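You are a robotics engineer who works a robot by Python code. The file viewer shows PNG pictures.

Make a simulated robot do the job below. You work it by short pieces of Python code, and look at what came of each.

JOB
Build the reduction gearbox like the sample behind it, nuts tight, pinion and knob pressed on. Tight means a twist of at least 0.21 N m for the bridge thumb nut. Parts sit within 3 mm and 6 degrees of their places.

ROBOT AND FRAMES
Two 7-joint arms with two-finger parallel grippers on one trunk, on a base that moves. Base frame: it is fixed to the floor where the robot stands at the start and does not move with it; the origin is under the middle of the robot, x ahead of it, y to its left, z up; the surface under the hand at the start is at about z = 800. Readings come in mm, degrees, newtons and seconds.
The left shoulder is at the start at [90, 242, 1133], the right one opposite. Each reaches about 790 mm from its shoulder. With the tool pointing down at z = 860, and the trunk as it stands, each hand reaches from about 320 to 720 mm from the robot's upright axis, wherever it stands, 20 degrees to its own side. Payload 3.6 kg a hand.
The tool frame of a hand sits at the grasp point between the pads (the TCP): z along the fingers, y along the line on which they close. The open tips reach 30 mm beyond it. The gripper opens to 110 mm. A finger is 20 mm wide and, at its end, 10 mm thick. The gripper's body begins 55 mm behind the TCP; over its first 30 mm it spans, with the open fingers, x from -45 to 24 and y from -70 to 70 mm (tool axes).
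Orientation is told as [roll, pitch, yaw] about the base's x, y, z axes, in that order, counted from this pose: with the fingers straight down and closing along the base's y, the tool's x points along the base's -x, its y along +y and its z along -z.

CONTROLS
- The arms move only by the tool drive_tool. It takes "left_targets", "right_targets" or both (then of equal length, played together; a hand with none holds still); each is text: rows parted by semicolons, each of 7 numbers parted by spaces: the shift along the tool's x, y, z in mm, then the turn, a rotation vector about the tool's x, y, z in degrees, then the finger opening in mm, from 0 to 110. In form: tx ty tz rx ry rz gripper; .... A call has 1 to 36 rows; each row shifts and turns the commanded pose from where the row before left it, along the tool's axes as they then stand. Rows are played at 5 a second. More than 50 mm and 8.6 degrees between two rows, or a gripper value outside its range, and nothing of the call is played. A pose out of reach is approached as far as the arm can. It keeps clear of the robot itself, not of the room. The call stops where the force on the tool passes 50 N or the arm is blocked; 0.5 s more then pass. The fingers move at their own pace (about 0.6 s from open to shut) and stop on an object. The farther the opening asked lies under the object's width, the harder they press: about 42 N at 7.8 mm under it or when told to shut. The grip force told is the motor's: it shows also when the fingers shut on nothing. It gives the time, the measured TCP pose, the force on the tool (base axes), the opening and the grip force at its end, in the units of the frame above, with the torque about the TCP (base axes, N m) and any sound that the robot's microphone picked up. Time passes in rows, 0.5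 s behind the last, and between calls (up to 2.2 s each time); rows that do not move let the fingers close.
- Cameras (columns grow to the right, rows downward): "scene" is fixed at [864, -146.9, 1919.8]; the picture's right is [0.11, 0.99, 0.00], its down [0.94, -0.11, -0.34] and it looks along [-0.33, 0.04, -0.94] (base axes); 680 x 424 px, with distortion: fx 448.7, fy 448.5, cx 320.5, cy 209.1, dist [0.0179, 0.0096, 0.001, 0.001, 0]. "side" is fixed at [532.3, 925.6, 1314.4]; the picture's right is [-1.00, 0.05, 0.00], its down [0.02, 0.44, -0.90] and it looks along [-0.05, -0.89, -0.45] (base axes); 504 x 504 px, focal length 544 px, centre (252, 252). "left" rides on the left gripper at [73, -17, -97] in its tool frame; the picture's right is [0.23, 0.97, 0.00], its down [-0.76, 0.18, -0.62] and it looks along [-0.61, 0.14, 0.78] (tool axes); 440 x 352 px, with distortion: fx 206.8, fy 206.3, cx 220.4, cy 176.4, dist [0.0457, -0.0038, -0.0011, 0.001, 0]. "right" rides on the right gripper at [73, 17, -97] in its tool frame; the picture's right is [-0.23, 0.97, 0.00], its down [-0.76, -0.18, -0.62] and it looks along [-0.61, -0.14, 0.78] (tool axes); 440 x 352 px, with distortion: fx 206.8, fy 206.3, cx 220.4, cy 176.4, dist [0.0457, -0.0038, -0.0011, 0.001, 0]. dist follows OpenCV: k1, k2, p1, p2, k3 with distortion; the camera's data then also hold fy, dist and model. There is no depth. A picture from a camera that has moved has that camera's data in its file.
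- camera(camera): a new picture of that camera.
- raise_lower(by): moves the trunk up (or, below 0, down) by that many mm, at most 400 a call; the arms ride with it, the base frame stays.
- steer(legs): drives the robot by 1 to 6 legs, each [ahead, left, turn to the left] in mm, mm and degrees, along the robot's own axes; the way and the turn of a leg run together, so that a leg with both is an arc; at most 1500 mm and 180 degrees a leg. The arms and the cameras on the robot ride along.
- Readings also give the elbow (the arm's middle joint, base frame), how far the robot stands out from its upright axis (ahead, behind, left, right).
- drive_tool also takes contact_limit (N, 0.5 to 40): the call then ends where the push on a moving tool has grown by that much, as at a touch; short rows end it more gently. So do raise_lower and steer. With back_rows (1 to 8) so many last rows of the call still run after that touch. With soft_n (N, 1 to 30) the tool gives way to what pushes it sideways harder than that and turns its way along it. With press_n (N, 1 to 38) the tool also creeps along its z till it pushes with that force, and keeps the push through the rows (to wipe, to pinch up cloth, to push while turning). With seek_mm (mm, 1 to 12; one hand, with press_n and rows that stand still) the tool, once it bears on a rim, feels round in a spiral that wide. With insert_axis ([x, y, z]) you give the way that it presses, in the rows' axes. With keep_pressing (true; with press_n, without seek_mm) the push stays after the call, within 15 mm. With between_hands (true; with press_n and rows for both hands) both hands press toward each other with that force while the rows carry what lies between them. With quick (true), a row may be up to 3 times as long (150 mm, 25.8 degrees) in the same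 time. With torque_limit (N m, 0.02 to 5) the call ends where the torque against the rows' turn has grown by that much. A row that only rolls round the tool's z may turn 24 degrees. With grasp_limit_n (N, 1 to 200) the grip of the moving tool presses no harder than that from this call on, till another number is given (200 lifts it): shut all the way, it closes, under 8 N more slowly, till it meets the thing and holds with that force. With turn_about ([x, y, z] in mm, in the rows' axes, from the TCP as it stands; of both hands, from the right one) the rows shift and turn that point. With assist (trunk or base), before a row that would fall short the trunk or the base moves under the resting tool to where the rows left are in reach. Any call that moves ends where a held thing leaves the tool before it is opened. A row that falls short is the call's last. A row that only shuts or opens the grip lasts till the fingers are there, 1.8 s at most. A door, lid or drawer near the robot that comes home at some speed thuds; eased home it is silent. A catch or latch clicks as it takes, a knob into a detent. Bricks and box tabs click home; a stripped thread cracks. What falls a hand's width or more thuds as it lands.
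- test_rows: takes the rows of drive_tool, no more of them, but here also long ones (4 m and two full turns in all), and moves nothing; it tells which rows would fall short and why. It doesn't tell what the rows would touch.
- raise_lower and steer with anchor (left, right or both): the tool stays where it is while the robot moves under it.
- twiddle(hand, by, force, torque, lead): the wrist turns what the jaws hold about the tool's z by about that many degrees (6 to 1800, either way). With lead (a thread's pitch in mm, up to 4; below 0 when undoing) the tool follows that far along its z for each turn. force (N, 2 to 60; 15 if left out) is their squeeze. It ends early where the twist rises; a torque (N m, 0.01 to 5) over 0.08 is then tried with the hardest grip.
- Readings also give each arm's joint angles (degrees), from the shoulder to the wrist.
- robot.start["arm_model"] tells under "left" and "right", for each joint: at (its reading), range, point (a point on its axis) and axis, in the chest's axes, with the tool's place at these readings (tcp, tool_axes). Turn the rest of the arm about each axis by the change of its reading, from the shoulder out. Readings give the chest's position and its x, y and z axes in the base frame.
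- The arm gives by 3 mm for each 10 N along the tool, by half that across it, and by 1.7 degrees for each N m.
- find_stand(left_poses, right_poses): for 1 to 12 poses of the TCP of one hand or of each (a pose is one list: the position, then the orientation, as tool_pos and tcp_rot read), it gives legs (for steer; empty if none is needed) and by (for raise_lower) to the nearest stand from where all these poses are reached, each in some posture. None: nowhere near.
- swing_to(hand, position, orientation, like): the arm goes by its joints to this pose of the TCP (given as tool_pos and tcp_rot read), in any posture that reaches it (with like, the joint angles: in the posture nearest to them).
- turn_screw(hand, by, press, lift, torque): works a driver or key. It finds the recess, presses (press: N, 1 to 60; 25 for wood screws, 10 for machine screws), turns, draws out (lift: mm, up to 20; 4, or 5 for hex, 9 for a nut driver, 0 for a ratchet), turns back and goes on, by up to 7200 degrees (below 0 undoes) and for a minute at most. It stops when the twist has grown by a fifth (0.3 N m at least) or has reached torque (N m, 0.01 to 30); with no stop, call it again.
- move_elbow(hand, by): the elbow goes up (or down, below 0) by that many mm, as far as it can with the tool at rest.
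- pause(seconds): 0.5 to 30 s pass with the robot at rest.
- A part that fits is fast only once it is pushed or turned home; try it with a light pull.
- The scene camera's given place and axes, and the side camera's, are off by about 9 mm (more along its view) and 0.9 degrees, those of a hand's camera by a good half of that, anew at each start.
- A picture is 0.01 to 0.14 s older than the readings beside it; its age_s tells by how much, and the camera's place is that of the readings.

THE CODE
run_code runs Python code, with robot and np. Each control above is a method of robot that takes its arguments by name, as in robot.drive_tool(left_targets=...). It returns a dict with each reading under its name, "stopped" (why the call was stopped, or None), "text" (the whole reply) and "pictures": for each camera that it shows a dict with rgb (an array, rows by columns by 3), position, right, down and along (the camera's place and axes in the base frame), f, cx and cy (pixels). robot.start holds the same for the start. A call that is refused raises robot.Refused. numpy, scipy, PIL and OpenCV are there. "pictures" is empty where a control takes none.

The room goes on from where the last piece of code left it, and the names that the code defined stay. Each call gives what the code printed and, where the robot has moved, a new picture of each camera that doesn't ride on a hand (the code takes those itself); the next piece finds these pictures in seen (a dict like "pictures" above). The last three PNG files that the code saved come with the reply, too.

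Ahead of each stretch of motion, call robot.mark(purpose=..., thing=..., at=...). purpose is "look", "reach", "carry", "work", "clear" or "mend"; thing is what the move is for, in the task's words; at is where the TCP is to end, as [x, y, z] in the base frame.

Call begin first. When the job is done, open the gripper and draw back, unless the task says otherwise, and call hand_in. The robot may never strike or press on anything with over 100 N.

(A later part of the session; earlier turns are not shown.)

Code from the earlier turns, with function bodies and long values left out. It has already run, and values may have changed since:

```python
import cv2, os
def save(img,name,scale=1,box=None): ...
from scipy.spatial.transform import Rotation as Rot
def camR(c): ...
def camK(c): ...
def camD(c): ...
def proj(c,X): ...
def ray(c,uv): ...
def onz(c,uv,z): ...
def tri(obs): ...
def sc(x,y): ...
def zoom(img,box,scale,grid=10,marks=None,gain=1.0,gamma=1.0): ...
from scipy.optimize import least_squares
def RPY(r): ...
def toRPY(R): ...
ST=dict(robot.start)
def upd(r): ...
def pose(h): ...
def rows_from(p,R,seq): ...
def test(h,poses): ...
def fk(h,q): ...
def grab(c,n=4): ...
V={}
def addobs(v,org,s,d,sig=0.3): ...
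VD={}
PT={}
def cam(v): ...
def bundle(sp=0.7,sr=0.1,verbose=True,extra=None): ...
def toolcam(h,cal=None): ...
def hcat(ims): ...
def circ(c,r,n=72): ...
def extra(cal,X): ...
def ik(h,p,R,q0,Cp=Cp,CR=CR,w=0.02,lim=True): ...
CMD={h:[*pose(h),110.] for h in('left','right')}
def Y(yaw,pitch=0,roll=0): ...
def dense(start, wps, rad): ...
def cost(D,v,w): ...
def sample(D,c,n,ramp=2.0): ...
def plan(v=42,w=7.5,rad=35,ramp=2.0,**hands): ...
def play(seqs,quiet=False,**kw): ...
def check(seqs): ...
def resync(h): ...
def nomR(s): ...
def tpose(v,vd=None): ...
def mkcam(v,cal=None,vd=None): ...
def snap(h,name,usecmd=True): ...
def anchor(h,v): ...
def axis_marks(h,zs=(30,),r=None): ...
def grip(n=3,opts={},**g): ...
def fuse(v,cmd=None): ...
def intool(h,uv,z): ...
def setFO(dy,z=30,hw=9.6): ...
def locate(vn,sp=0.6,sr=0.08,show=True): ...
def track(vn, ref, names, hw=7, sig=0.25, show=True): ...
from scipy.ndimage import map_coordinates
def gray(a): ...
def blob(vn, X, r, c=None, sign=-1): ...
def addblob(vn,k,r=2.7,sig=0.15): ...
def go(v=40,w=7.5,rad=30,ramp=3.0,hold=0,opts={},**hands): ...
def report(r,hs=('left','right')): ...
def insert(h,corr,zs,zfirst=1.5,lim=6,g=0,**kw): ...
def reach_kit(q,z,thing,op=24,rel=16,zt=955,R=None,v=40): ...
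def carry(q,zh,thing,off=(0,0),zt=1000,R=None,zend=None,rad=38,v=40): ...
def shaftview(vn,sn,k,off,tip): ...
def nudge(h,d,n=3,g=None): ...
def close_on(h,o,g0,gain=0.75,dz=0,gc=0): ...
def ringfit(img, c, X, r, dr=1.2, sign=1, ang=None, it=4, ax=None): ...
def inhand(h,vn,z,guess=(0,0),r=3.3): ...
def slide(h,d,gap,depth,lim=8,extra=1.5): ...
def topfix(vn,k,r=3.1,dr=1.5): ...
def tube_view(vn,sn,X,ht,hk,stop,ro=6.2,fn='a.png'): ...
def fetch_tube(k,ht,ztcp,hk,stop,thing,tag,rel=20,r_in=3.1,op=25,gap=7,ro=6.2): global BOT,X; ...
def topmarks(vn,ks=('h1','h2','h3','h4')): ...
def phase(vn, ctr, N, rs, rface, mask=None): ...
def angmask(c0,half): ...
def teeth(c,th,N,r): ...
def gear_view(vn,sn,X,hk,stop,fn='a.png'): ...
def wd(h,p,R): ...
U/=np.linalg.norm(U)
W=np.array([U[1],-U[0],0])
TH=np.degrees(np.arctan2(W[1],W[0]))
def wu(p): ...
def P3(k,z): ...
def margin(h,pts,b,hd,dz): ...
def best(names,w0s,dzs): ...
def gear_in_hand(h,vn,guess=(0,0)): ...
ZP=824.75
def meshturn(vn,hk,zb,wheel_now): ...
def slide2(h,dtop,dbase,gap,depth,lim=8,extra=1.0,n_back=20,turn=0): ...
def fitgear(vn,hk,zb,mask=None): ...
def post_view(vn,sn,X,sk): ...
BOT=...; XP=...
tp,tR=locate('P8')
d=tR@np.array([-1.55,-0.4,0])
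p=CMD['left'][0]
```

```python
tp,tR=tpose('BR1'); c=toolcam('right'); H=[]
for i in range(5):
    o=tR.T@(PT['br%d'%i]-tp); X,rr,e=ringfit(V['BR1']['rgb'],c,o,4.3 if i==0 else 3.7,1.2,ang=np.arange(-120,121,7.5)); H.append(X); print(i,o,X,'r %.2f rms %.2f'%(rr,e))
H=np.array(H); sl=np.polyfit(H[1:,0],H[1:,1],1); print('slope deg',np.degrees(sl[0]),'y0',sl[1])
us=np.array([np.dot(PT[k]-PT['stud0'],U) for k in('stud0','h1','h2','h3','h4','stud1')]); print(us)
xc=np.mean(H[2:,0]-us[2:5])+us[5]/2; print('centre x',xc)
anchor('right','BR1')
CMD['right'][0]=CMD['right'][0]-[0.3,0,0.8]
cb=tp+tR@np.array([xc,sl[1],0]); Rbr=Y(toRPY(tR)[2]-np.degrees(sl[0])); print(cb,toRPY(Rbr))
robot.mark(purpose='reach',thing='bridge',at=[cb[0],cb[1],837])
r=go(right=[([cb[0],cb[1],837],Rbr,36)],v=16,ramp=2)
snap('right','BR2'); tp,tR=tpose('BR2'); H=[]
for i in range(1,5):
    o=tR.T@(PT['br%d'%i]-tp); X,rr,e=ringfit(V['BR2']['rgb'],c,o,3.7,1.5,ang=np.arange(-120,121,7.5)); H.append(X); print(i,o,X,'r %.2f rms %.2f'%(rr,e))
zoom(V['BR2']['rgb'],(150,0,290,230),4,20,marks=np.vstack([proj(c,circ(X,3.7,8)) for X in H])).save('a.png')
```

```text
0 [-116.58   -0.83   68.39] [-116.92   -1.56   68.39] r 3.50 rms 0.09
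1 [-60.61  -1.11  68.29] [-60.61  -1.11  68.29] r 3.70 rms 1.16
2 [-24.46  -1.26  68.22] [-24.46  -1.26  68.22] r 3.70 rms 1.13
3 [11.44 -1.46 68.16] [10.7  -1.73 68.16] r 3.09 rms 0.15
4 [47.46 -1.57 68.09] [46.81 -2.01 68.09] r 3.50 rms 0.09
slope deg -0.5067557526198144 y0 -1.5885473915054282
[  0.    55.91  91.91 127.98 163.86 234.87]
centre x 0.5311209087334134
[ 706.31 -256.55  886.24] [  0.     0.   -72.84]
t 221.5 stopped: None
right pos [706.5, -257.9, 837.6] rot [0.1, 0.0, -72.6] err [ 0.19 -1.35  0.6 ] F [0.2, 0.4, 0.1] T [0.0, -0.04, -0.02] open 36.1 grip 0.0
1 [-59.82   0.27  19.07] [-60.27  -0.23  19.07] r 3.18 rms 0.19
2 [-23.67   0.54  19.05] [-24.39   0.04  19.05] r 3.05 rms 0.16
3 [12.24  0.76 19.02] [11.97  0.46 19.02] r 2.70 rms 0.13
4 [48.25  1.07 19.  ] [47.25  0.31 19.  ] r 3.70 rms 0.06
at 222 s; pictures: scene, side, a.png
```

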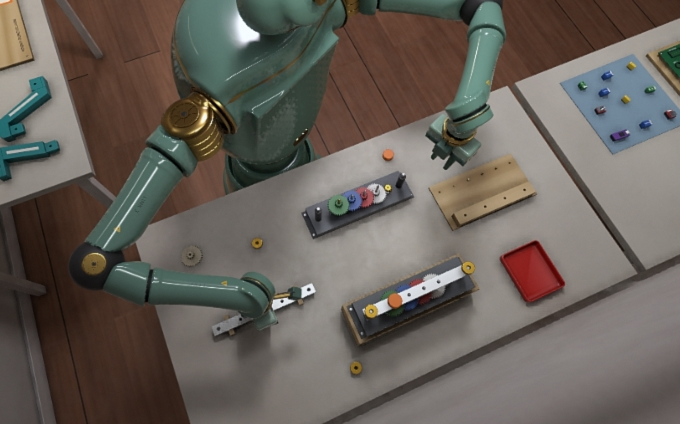

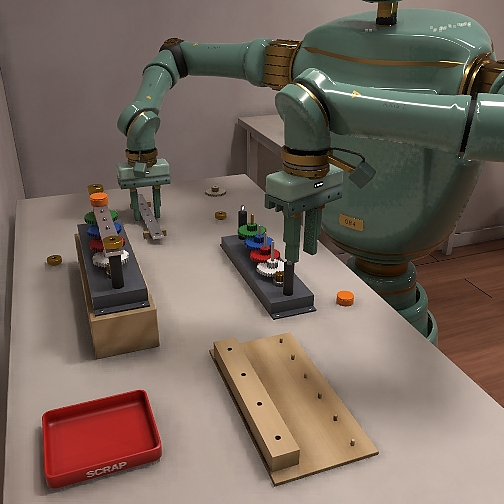

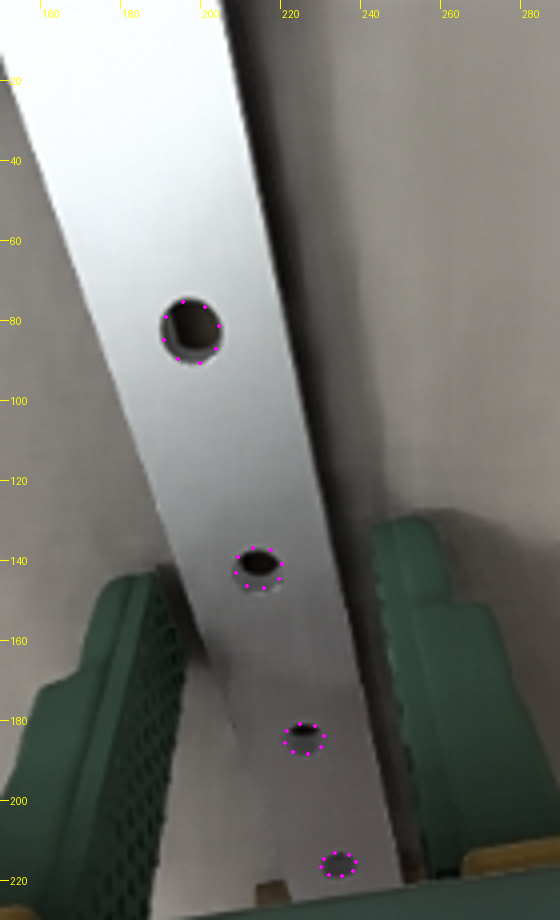

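```python
r=grip(n=1,right=0)
snap('right','BR3')
def bridge_in_hand(vn,z=19.0,xc=-0.5):
    H=[]
    for i in range(1,5):
        X,rr,e=ringfit(V[vn]['rgb'],toolcam('right'),[us[i]-us[5]/2+xc,0,z],3.7,0.8,ang=np.r_[np.arange(-120,121,7.5)] if i<4 else None); H.append(X); print(i,X,'centre %.2f r %.2f rms %.2f'%(X[0]-us[i]+us[5]/2,rr,e))
    return np.array(H)
def edgefit(vn,c,A,B,nrm,rng=2.5,n=30,sign=0):
    # offset (mm, along nrm) of a straight edge from the line A-B, as a straight fit: returns (offset at A, offset at B, rms)
    I=cv2.GaussianBlur(gray(V[vn]['rgb']),(0,0),0.6); t=np.linspace(0,1,n); s=np.linspace(-rng,rng,51)
    Q=np.array(A)+np.outer(t,np.array(B)-A); q=proj(c,(Q[:,None,:]+s[None,:,None]*np.array(nrm)).reshape(-1,3))
    p=map_coordinates(I,[q[:,1]-.5,q[:,0]-.5],order=3,mode='nearest',prefilter=False).reshape(n,-1); g=np.gradient(p,axis=1); g=np.abs(g) if sign==0 else sign*g
    o=s[g.argmax(1)]; f=least_squares(lambda x:x[0]+(x[1]-x[0])*t-o,[0,0],loss='soft_l1',f_scale=0.1)
    return f.x[0],f.x[1],np.median(np.abs(f.fun))
H=bridge_in_hand('BR3')
plc=(PT['stud0']+PT['stud1'])/2; Rpl=Y(TH-90); t=plc-Rpl@np.array([-0.6,0,0]); p=CMD['right'][0]
if 18<ST['right_opening']<25:
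    robot.mark(purpose='carry',thing='bridge',at=[t[0],t[1],907.5])
    r=go(right=[([p[0],p[1],895],None,None),([610,-150,955],None,None),([t[0],t[1],958],Rpl,None),([t[0],t[1],932],None,None)],rad=[28,70,20],hold=2,v=34,ramp=3.5)
    snap('right','BR4'); snap('left','W1',False); snap('side','W1s')
    H=bridge_in_hand('BR4'); c=toolcam('right')
    zoom(V['BR4']['rgb'],(100,0,340,230),4,20,gamma=0.8,marks=np.vstack([proj(c,circ(X,3.7,8)) for X in H]+[proj(cam('BR4'),[PT[k] for k in('pcn0','pcf0','stud0')])])).save('a.png')
    zoom(V['W1']['rgb'],(100,130,200,230),7,10,gamma=0.8).save('b.png')
```

```text
t 222.1 stopped: None
right pos [706.9, -257.8, 837.8] rot [0.1, 0.0, -72.6] err [ 0.59 -1.25  0.8 ] F [-0.3, 0.3, 0.6] T [0.01, -0.02, -0.02] open 23.3 grip 42.0
1 [-59.88  -0.16  19.  ] centre 1.64 r 3.30 rms 0.23
2 [-24.08  -0.07  19.  ] centre 1.45 r 3.70 rms 0.78
3 [11.15 -0.21 19.  ] centre 0.61 r 3.59 rms 0.11
4 [47.37  0.04 19.  ] centre 0.94 r 3.65 rms 0.08
t 226.0 stopped: None
right pos [458.7, 11.5, 930.8] rot [0.1, 0.0, -72.6] err [ 1.08 -1.64 -1.2 ] F [0.9, 0.2, -0.8] T [0.0, 0.02, 0.01] open 23.3 grip 41.6
1 [-60.52  -0.44  19.  ] centre 1.00 r 3.44 rms 0.13
2 [-24.39  -0.41  19.  ] centre 1.13 r 3.32 rms 0.14
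3 [11.42 -0.12 19.  ] centre 0.88 r 3.71 rms 0.04
4 [46.19  0.17 19.  ] centre -0.24 r 3.51 rms 0.43
at 226 s; pictures: scene, side, a.png, b.png
```

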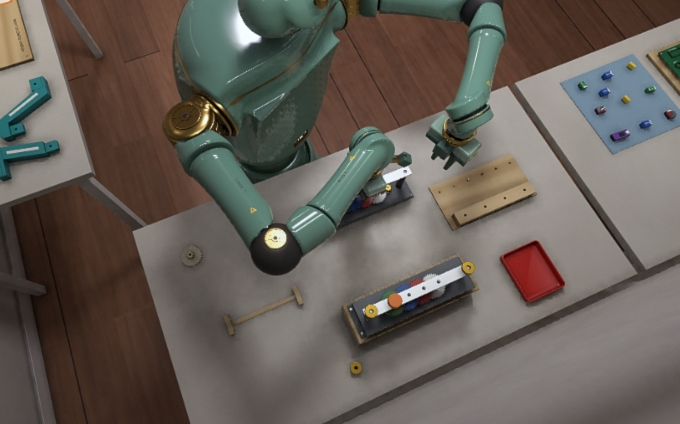

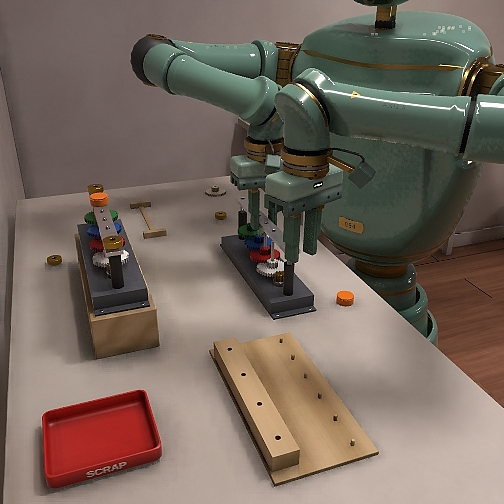

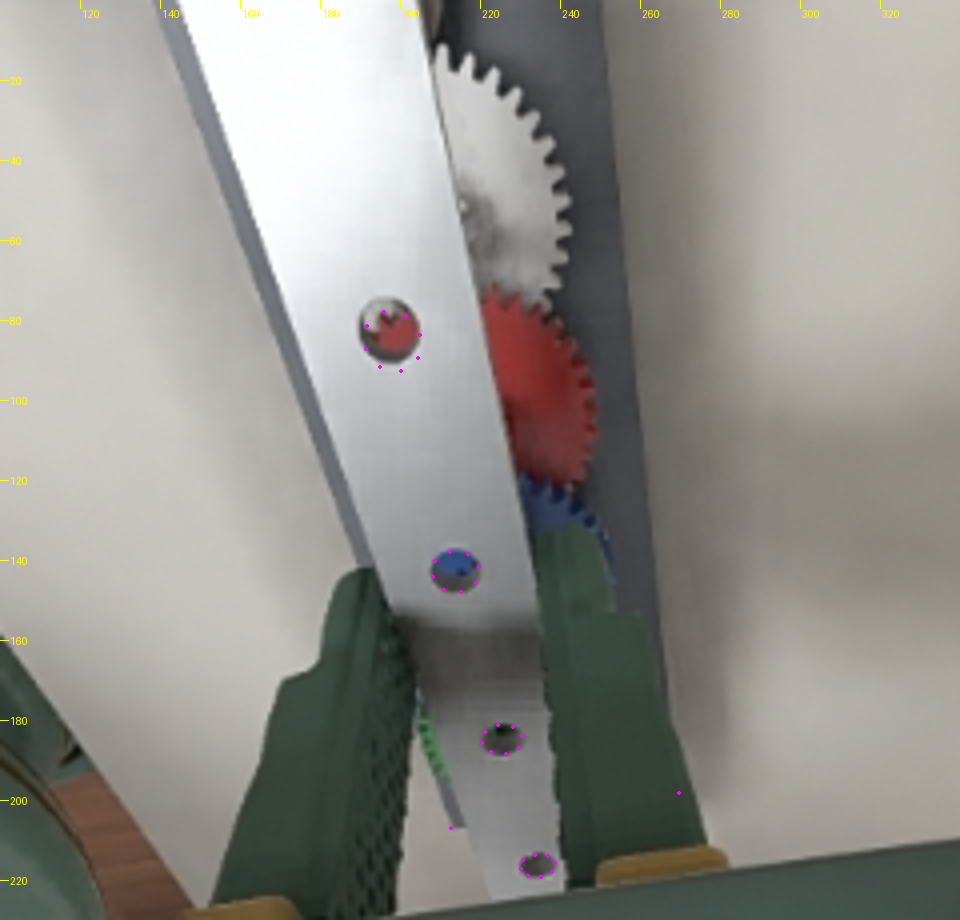

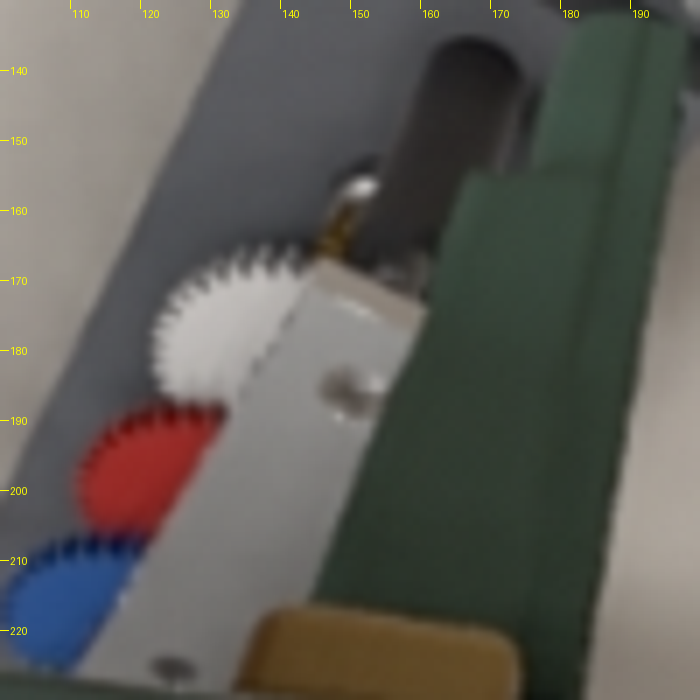

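```python
def plate_pt(w,u,z=None): return plc*[1,1,0]+W*w+U*u+[0,0,ZP if z is None else z]
print({k:(np.dot(PT[k]-plc,W).round(2),np.dot(PT[k]-plc,U).round(2)) for k in('pcn0','pcf0','pcn1','pcf1','h1','h2','h3','h4','stud0','stud1')})
# plate edges as seen in earlier, well-located views
for vn,ur in(('L12',(20,120)),('left6',(70,125)),('right3',(90,125)),('B0L',(-60,110)),('G0',(10,110))):
    try: print(vn,'near',np.round(edgefit(vn,cam(vn),plate_pt(-40,ur[0]),plate_pt(-40,ur[1]),W),2),'far',np.round(edgefit(vn,cam(vn),plate_pt(40,max(ur[0],80 if vn!='B0L' else -60)),plate_pt(40,ur[1]),W),2))
    except Exception as e: print(e)
def bridge_state(vn,show=True):
    c=toolcam('right'); tp,tR=tpose(vn)
    e1=edgefit(vn,c,[15,-12,19],[70,-12,19],[0,1,0],1.5); e2=edgefit(vn,c,[15,12,19],[70,12,19],[0,1,0],1.5)
    n=edgefit(vn,cam(vn),plate_pt(-40,-25),plate_pt(-40,62),W,3.5,sign=-1); f=edgefit(vn,cam(vn),plate_pt(40,-50),plate_pt(40,62),W,3.5,sign=1)
    print('bridge edges',np.round(e1,2),np.round(e2,2),'plate near',np.round(n,2),'far',np.round(f,2))
    return n,f
n,f=bridge_state('BR4')
tp,tR=tpose('BR4'); print(tp,toRPY(tR),'hand - plate centre (w,u)',np.dot(tp-plc,W),np.dot(tp-plc,U))
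addobs('W0',(70,60),6,dict(scn1=(533,265),scf1=(782,418),pcn1=(447,305),pcf1=(802,508),stud1=(508,697)),0.3); locate('W0')
VD['W1']=np.r_[tpose('W0')[0]-V['W1']['tp'],Rot.from_matrix(tpose('W0')[1]@V['W1']['tR'].T).as_rotvec(degrees=True)]
def inb(x,y,z): return tp+tR@np.array([x+0.95,y-0.2+x*0.0047,z])
m=list(proj(cam('W1'),[inb(117.4+4.3*np.cos(a),4.3*np.sin(a),19) for a in np.arange(0,6.28,.785)]+[inb(46.4+3.7*np.cos(a),3.7*np.sin(a),19) for a in np.arange(0,6.28,.785)]+[inb(x,-12,19) for x in range(60,131,10)]+[inb(129.4,-12,25)]))
a=zoom(V['W1']['rgb'],(110,160,170,232),10,10,gamma=0.8,marks=m)
b=zoom(V['BR4']['rgb'],(200,190,250,225),12,10,gamma=0.8,marks=proj(cam('BR4'),[PT['pcn0']]+[plate_pt(w,np.dot(PT['pcn0']-plc,U)) for w in(-35,-30)]))
hcat([a,b]).save('a.png')
```

```text
{'pcn0': (np.float64(-39.87), np.float64(-136.88)), 'pcf0': (np.float64(39.96), np.float64(-136.84)), 'pcn1': (np.float64(-39.99), np.float64(137.16)), 'pcf1': (np.float64(39.65), np.float64(137.3)), 'h1': (np.float64(0.31), np.float64(-61.52)), 'h2': (np.float64(0.34), np.float64(-25.52)), 'h3': (np.float64(0.25), np.float64(10.55)), 'h4': (np.float64(0.22), np.float64(46.43)), 'stud0': (np.float64(0.12), np.float64(-117.43)), 'stud1': (np.float64(-0.12), np.float64(117.43))}
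L12 near [-0.2  -0.94  0.18] far [0.21 0.18 0.01]
left6 near [-1.24 -1.31  0.04] far [-0.08 -0.2   0.1 ]
right3 near [-0.06 -0.19  0.05] far [-0.19 -0.16  0.07]
B0L near [-2.47 -2.5   0.02] far [0.24 0.11 0.11]
G0 near [-0.42 -0.7   0.13] far [0.34 0.41 0.06]
bridge edges [-0.02  0.18  0.03] [ 0.07 -0.09  0.05] plate near [ 0.2  -0.05  0.07] far [-0.02 -0.28  0.09]
[457.94  11.66 930.76] [  0.03  -0.   -72.66] hand - plate centre (w,u) -0.12151258048374539 -0.9099519143927008
W0 vd [ 0.05 -0.15  0.39 -0.01 -0.01 -0.02] res [[0.1, -0.0], [0.3, 0.2], [-0.2, -0.4], [-0.3, 0.4], [0.1, 0.0]] 
  pose [418.72 210.31 971.36] [  0.32  -0.34 -51.68] sd [0.26 0.33 0.45]
at 226 s; pictures: a.png
```

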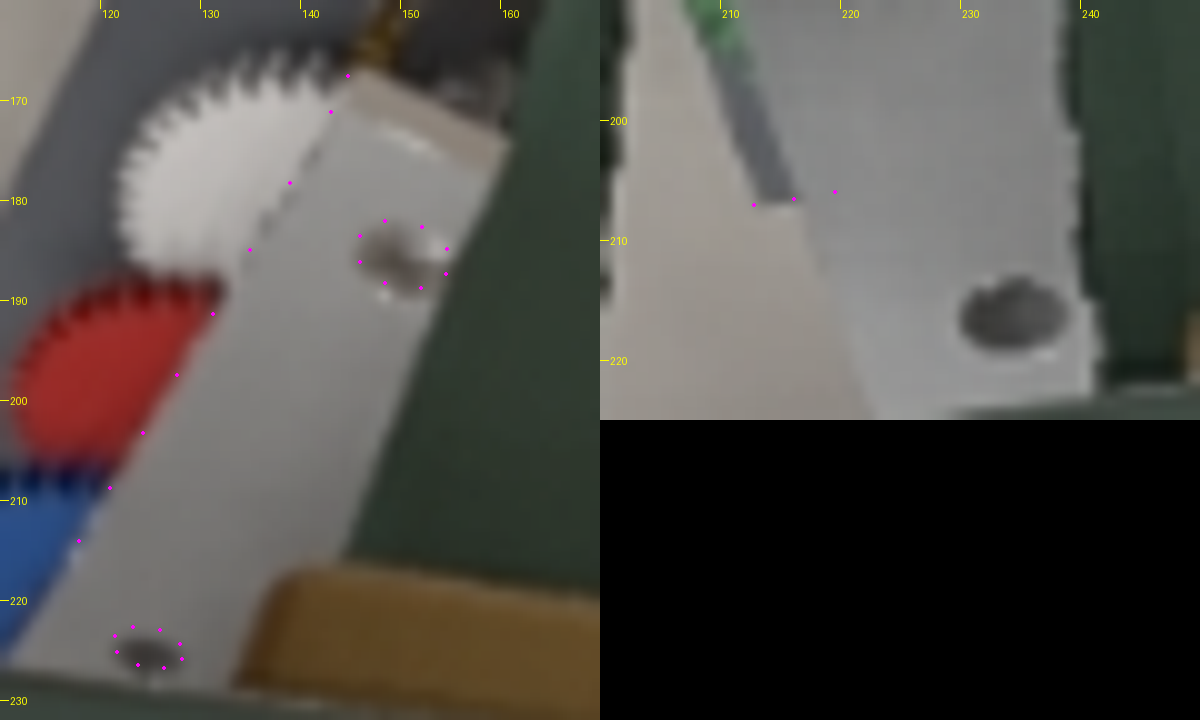

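```python
p,R,g=CMD['right']; R2=Rot.from_euler('z',-0.25,degrees=True).as_matrix()@R; p2=p+W*0.3+U*0.15
zs=[1.5,4,6.5,8.5,10.5,12.5,14.5,16,17.5,19,21,23,24.5]
r=play({'right':[(p2-[0,0,z],R2,0) for z in zs]},contact_limit=2.5)
snap('right','BR5',False); snap('left','W2',False)
a=zoom(V['BR5']['rgb'],(160,50,280,230),4,20,gamma=0.8)
b=zoom(V['W2']['rgb'],(110,150,180,232),8,10,gamma=0.8)
hcat([a,b]).save('a.png')
```

```text
t 227.9 stopped: stopped in row 7 (right hand): the force on the tool changed by as much as was asked; the commanded pose now lies on the row's line, as far along as the tool got
right pos [459.2, 13.0, 921.8] rot [0.0, -0.1, -73.3] err [ 1.34 -0.37 14.3 ] F [-0.2, 0.3, -1.0] T [0.01, -0.01, -0.04] open 23.3 grip 41.8
  > stopped in row 7 (right hand): the force on the tool changed by as much as was asked; the commanded pose now lies on the row's line, as far along as the tool got
at 228 s; pictures: scene, side, a.png
```

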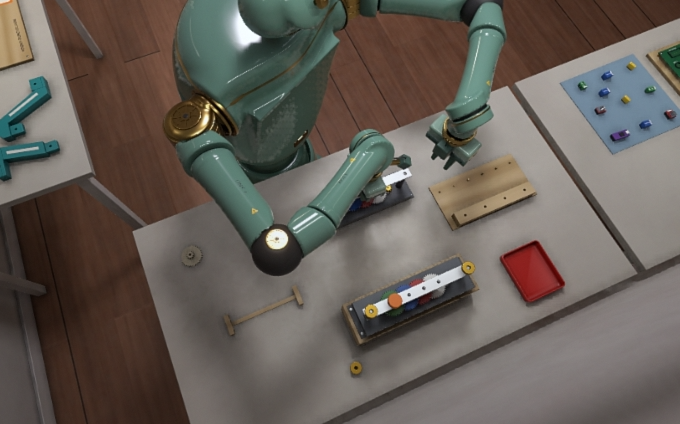

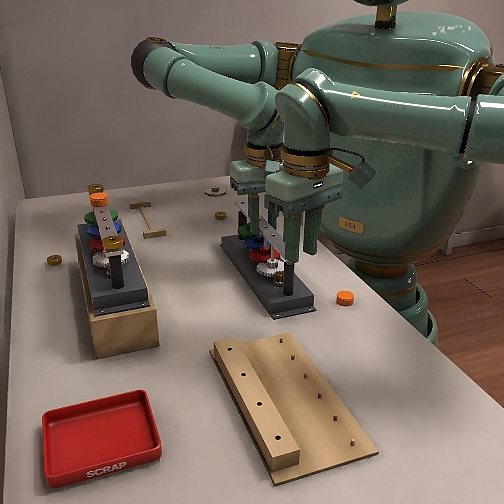

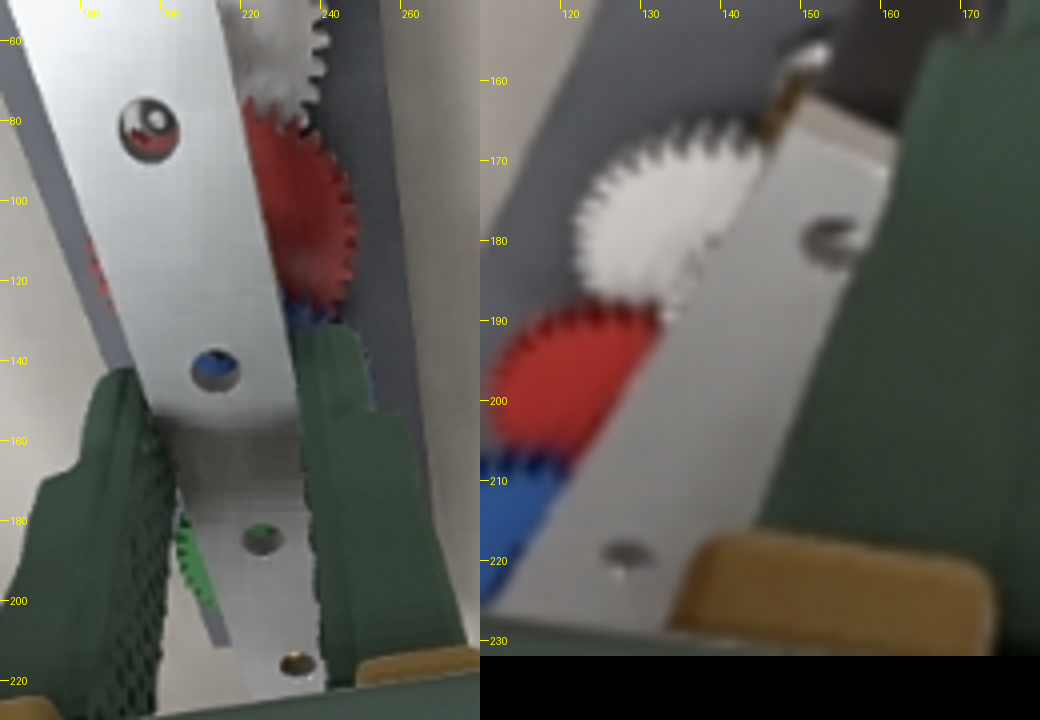

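```python
def bridge_report(vn,wn):
    n,f=bridge_state(vn); tp,tR=tpose(vn)
    # apparent plate centre line offset (w) as a function of u
    sl=((n[1]-n[0])/87+(f[1]-f[0])/112)/2; w0=((n[0]+25*(n[1]-n[0])/87)+(f[0]+50*(f[1]-f[0])/112))/2
    for nm,x in(('br0',-117.4),('br5',117.4)):
        q=tp+tR@np.array([x+0.95,-0.1+x*0.002,19]); print(nm,'w err %.2f'%(np.dot(q-plc,W)-(w0+sl*x+0.1)),'u err %.2f'%(np.dot(q-plc,U)-x),'z %.1f'%q[2])
    print('plate w0 %.2f slope deg %.2f'%(w0,np.degrees(sl)),toRPY(tR))
    VD[wn]=np.r_[tpose('W0')[0]-V[wn]['tp'],Rot.from_matrix(tpose('W0')[1]@V[wn]['tR'].T).as_rotvec(degrees=True)]
    inb=lambda x,y,z: tp+tR@np.array([x+0.95,y-0.1+x*0.002,z])
    m=list(proj(cam(wn),[inb(117.4+4.3*np.cos(a),4.3*np.sin(a),19) for a in np.arange(0,6.28,.785)]+[inb(46.4+3.7*np.cos(a),3.7*np.sin(a),19) for a in np.arange(0,6.28,.785)]+[inb(x,-12,19) for x in range(60,131,10)]+[inb(129.4,-12,25)]))
    a=zoom(V[wn]['rgb'],(115,152,175,228),9,10,gamma=0.8,marks=m)
    b=zoom(V[vn]['rgb'],(200,175,250,225),12,10,gamma=0.8,marks=proj(cam(vn),[PT['pcn0']]+[plate_pt(w,np.dot(PT['pcn0']-plc,U)) for w in(-35,-30)]+[PT['h1']+[0,0,74.3]]))
    hcat([a,b]).save('a.png')
bridge_report('BR5','W2'); H=bridge_in_hand('BR5',xc=0.9)
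```

```text
bridge edges [-0.04  0.13  0.02] [ 0.08 -0.11  0.05] plate near [0.13 0.14 0.01] far [-0.02  0.02  0.07]
br0 w err 0.07 u err 1.50 z 903.5
br5 w err 1.04 u err 1.50 z 903.1
plate w0 0.06 slope deg 0.01 [  0.    -0.11 -73.28]
1 [-60.47  -0.43  19.  ] centre 1.06 r 3.35 rms 0.08
2 [-24.36  -0.32  19.  ] centre 1.17 r 3.44 rms 0.08
3 [11.38 -0.21 19.  ] centre 0.83 r 3.63 rms 0.05
4 [47.51  0.02 19.  ] centre 1.08 r 3.76 rms 0.09
at 228 s; pictures: a.png
```

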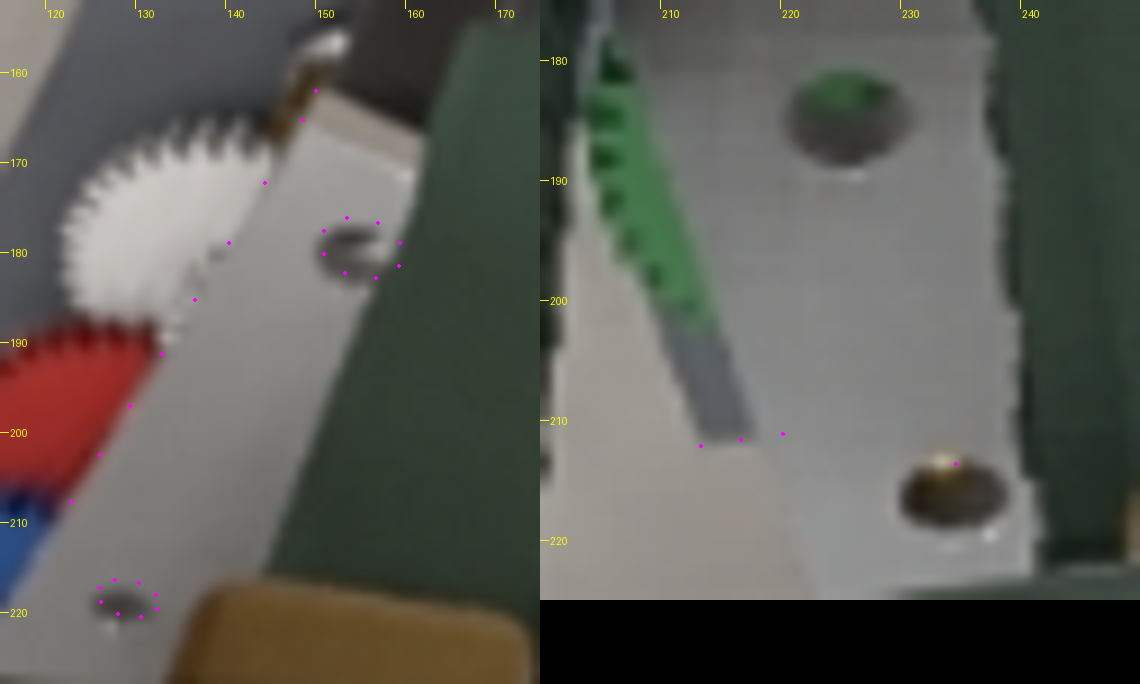

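```python
p,R,g=CMD['right']; p=p.copy(); p[2]=922.6; CMD['right'][0]=p.copy()
p2=p-W*0.4-U*1.1
zs=[0,0.3,1.3,2.8,4.3,5.8,7.3,8.8,10.5,12.5,14.5,16]
r=play({'right':[(p2-[0,0,z],R,0) for z in zs]},contact_limit=3)
snap('right','BR6',False); snap('left','W3',False)
bridge_report('BR6','W3'); H=bridge_in_hand('BR6',xc=0.9)
zoom(V['BR6']['rgb'],(170,60,260,230),5,20,gamma=0.8).save('b.png')
```

```text
t 230.5 stopped: stopped in row 10 (right hand): the force on the tool changed by as much as was asked; the commanded pose now lies on the row's line, as far along as the tool got
right pos [458.6, 11.9, 913.5] rot [0.0, -0.1, -73.3] err [ 0.8 -0.3  6.9] F [2.1, -1.8, -1.4] T [-0.02, -0.01, 0.0] open 23.3 grip 41.9
  > stopped in row 10 (right hand): the force on the tool changed by as much as was asked; the commanded pose now lies on the row's line, as far along as the tool got
bridge edges [-0.05  0.08  0.04] [ 0.07 -0.06  0.07] plate near [0.89 0.79 0.04] far [0.62 0.57 0.09]
br0 w err -0.69 u err 0.28 z 894.4
br5 w err 0.17 u err 0.28 z 894.0
plate w0 0.73 slope deg -0.04 [ -0.08  -0.12 -73.2 ]
1 [-60.66  -0.48  19.  ] centre 0.87 r 3.45 rms 0.05
2 [-24.4   -0.27  19.  ] centre 1.12 r 3.45 rms 0.13
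3 [11.37 -0.07 19.  ] centre 0.82 r 3.61 rms 0.05
4 [47.47 -0.06 19.  ] centre 1.04 r 3.65 rms 0.10
at 230 s; pictures: scene, side, a.png, b.png
```

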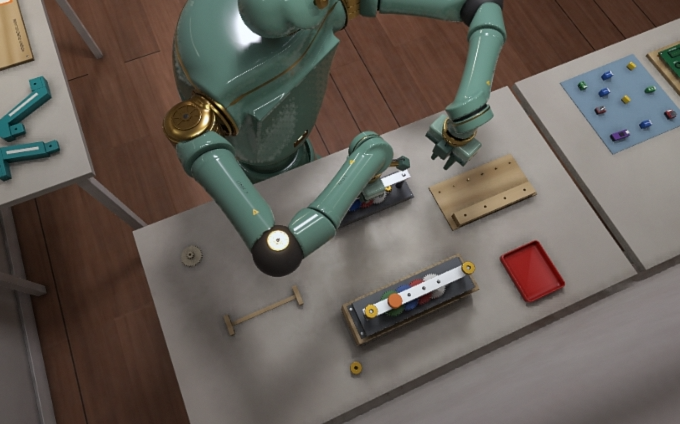

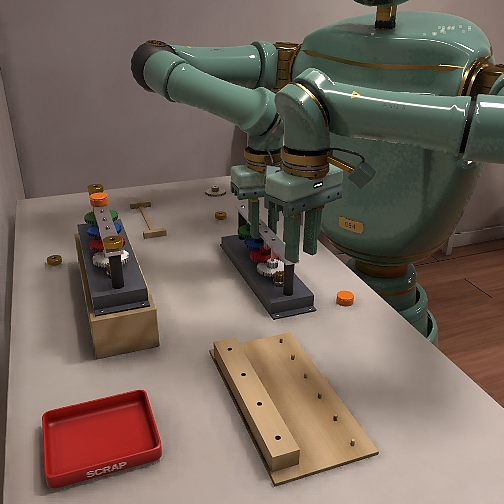

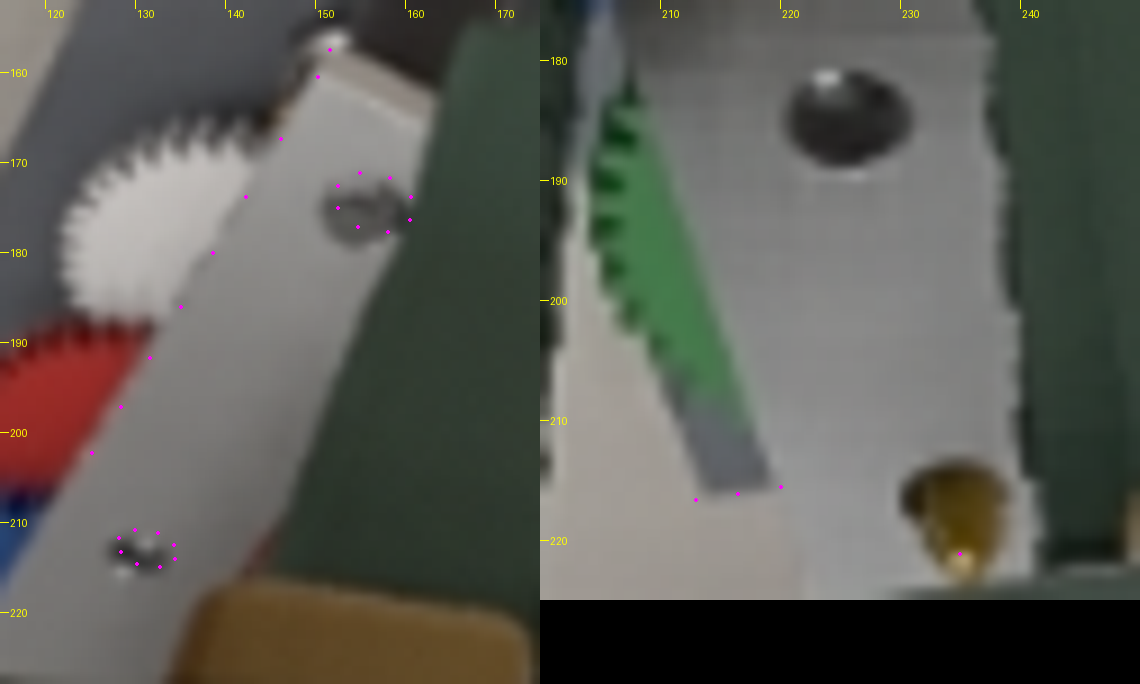

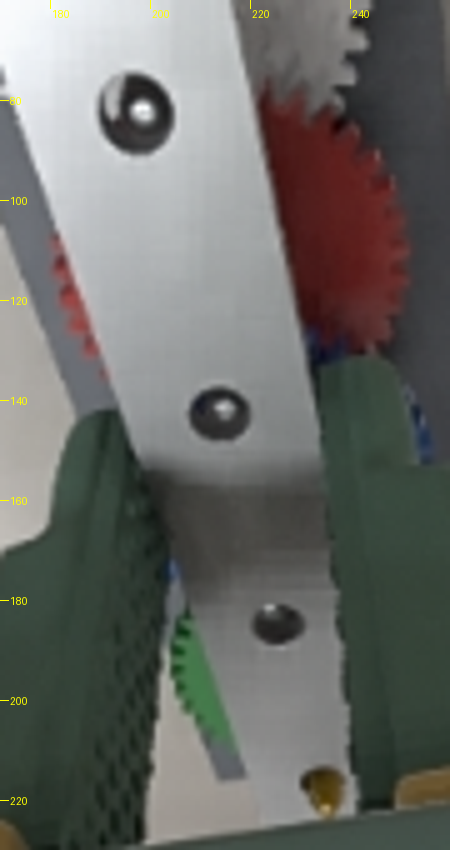

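```python
p,R,g=CMD['right']; p=p.copy(); p[2]=913.9; CMD['right'][0]=p.copy()
p2=p+W*0.6-U*0.6
zs=[0,0.4,1.4,2.6,3.8,5,6.2,7.4]
r=play({'right':[(p2-[0,0,z],R,0) for z in zs]},contact_limit=4.5)
snap('right','BR7',False); snap('left','W4',False)
bridge_report('BR7','W4')
zoom(V['BR7']['rgb'],(170,60,260,230),4,20,gamma=0.8).save('b.png')
```

```text
t 231.8 stopped: stopped in row 4 (right hand): the force on the tool changed by as much as was asked; the commanded pose now lies on the row's line, as far along as the tool got
right pos [458.7, 12.2, 913.1] rot [-0.2, -0.1, -73.1] err [0.15 0.4  6.6 ] F [0.7, 0.4, -1.1] T [0.01, 0.02, 0.05] open 23.3 grip 41.9
  > stopped in row 4 (right hand): the force on the tool changed by as much as was asked; the commanded pose now lies on the row's line, as far along as the tool got
bridge edges [-0.05  0.09  0.04] [ 0.08 -0.07  0.06] plate near [0.53 0.49 0.06] far [0.19 0.23 0.07]
br0 w err -0.78 u err 0.21 z 894.3
br5 w err -0.30 u err 0.21 z 893.9
plate w0 0.37 slope deg -0.00 [ -0.17  -0.09 -73.14]
at 232 s; pictures: scene, side, a.png, b.png
```

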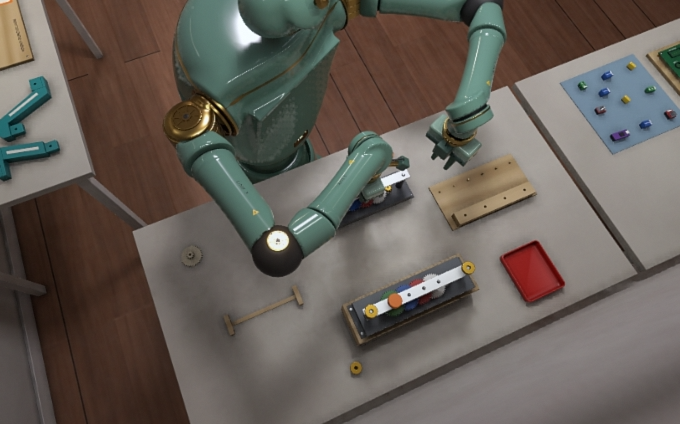

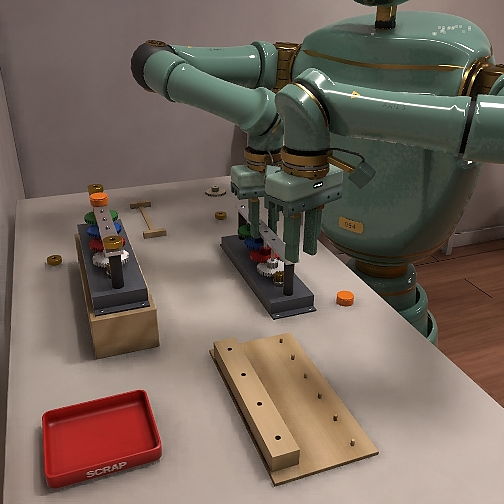

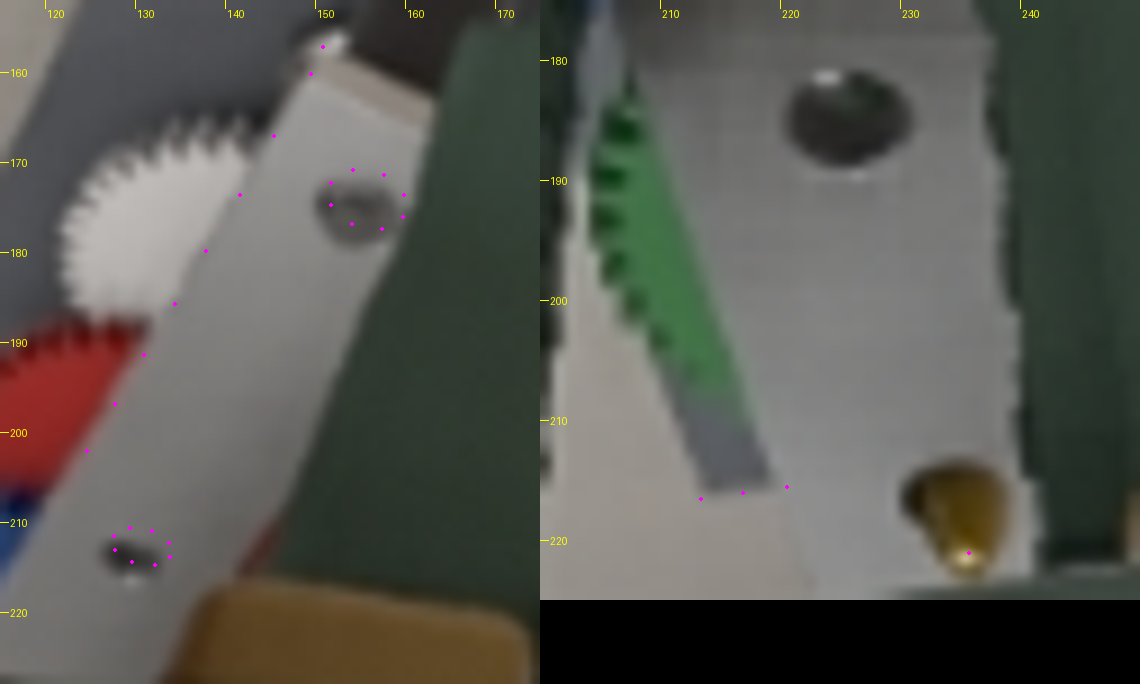

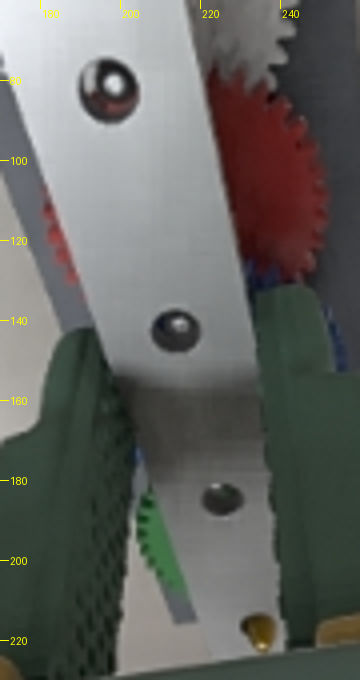

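```python
p,R,g=CMD['right']; p=p.copy(); p[2]=913.6; CMD['right'][0]=p.copy()
p2=p+W*1.0
zs=[-0.2,0,0.6,1.4,2.6,3.8,5,6.2,7.2]
r=play({'right':[(p2-[0,0,z],R,0) for z in zs]},contact_limit=5)
snap('right','BR8',False); snap('left','W5',False)
bridge_report('BR8','W5')
zoom(V['BR8']['rgb'],(170,60,260,230),4,20,gamma=0.8).save('b.png')
```

```text
t 234.1 stopped: stopped in row 9 (right hand): the force on the tool changed by as much as was asked; the commanded pose now lies on the row's line, as far along as the tool got
right pos [459.0, 10.0, 910.6] rot [-0.2, 0.4, -73.1] err [-0.51 -2.09  4.2 ] F [-2.2, -1.8, -0.6] T [-0.03, 0.04, 0.01] open 23.3 grip 41.8
  > stopped in row 9 (right hand): the force on the tool changed by as much as was asked; the commanded pose now lies on the row's line, as far along as the tool got
bridge edges [-0.14 -0.44  0.04] [ 0.02 -0.31  0.06] plate near [-0.36 -0.52  0.06] far [-0.68 -0.74  0.1 ]
br0 w err 0.25 u err -1.54 z 890.3
br5 w err 0.71 u err -1.55 z 892.0
plate w0 -0.56 slope deg -0.07 [ -0.23   0.42 -73.07]
at 234 s; pictures: scene, side, a.png, b.png
```

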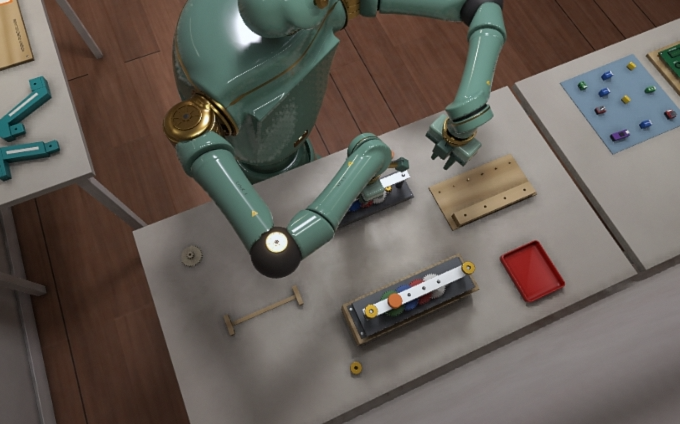

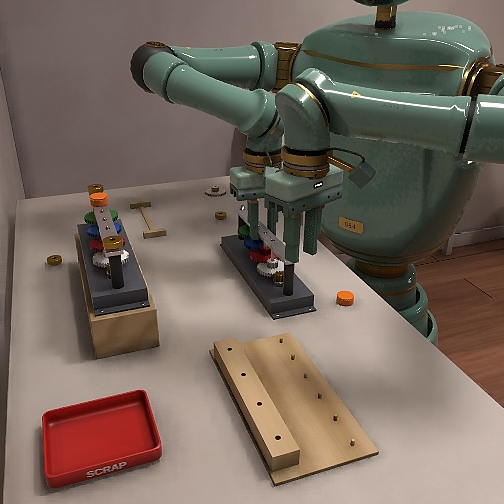

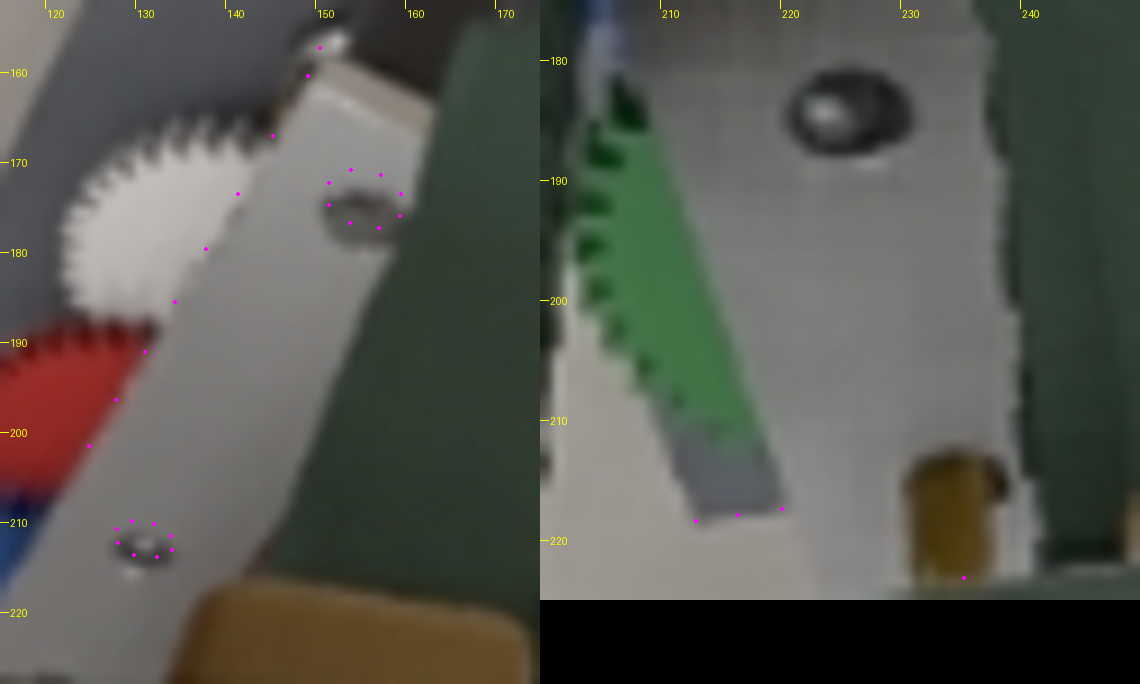

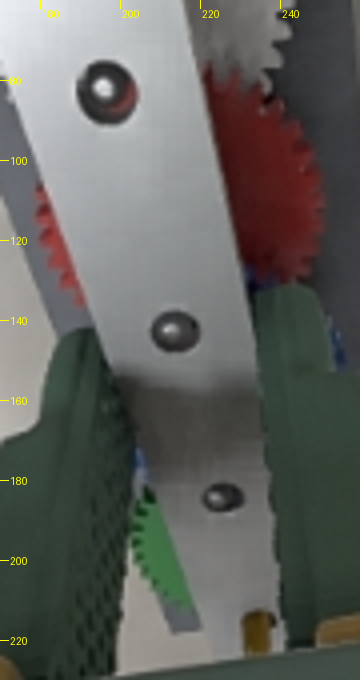

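```python
p,R,g=CMD['right']; p=p.copy(); p[2]=910.8; CMD['right'][0]=p.copy()
robot.mark(purpose='work',thing='bridge',at=[458.5,12,907.5])
loop=[(0,0),(-0.3,0.2),(-0.6,0.5),(-0.9,0.8),(-1.2,0.8),(-1.4,0.4),(-1.2,0.0),(-0.9,0.1),(-0.7,0.4),(-0.7,0.4)]
r=play({'right':[(p+W*a+U*b,R,0) for a,b in loop]},press_n=4)
snap('right','BR9',False); snap('left','W6',False)
bridge_report('BR9','W6')
zoom(V['BR9']['rgb'],(170,60,260,230),4,20,gamma=0.8).save('b.png')
```

```text
t 236.2 stopped: None
right pos [458.8, 12.0, 911.0] rot [0.0, 0.3, -73.1] err [ 0.08 -0.27  0.2 ] F [-0.9, 0.5, 3.6] T [0.18, 0.07, 0.04] open 23.3 grip 42.0
bridge edges [-0.13 -0.48  0.04] [ 0.06 -0.36  0.05] plate near [0.11 0.04 0.07] far [-0.09 -0.08  0.08]
br0 w err 0.29 u err 0.53 z 890.7
br5 w err 0.85 u err 0.52 z 892.2
plate w0 0.00 slope deg -0.02 [ -0.01   0.35 -73.15]
at 236 s; pictures: scene, side, a.png, b.png
```

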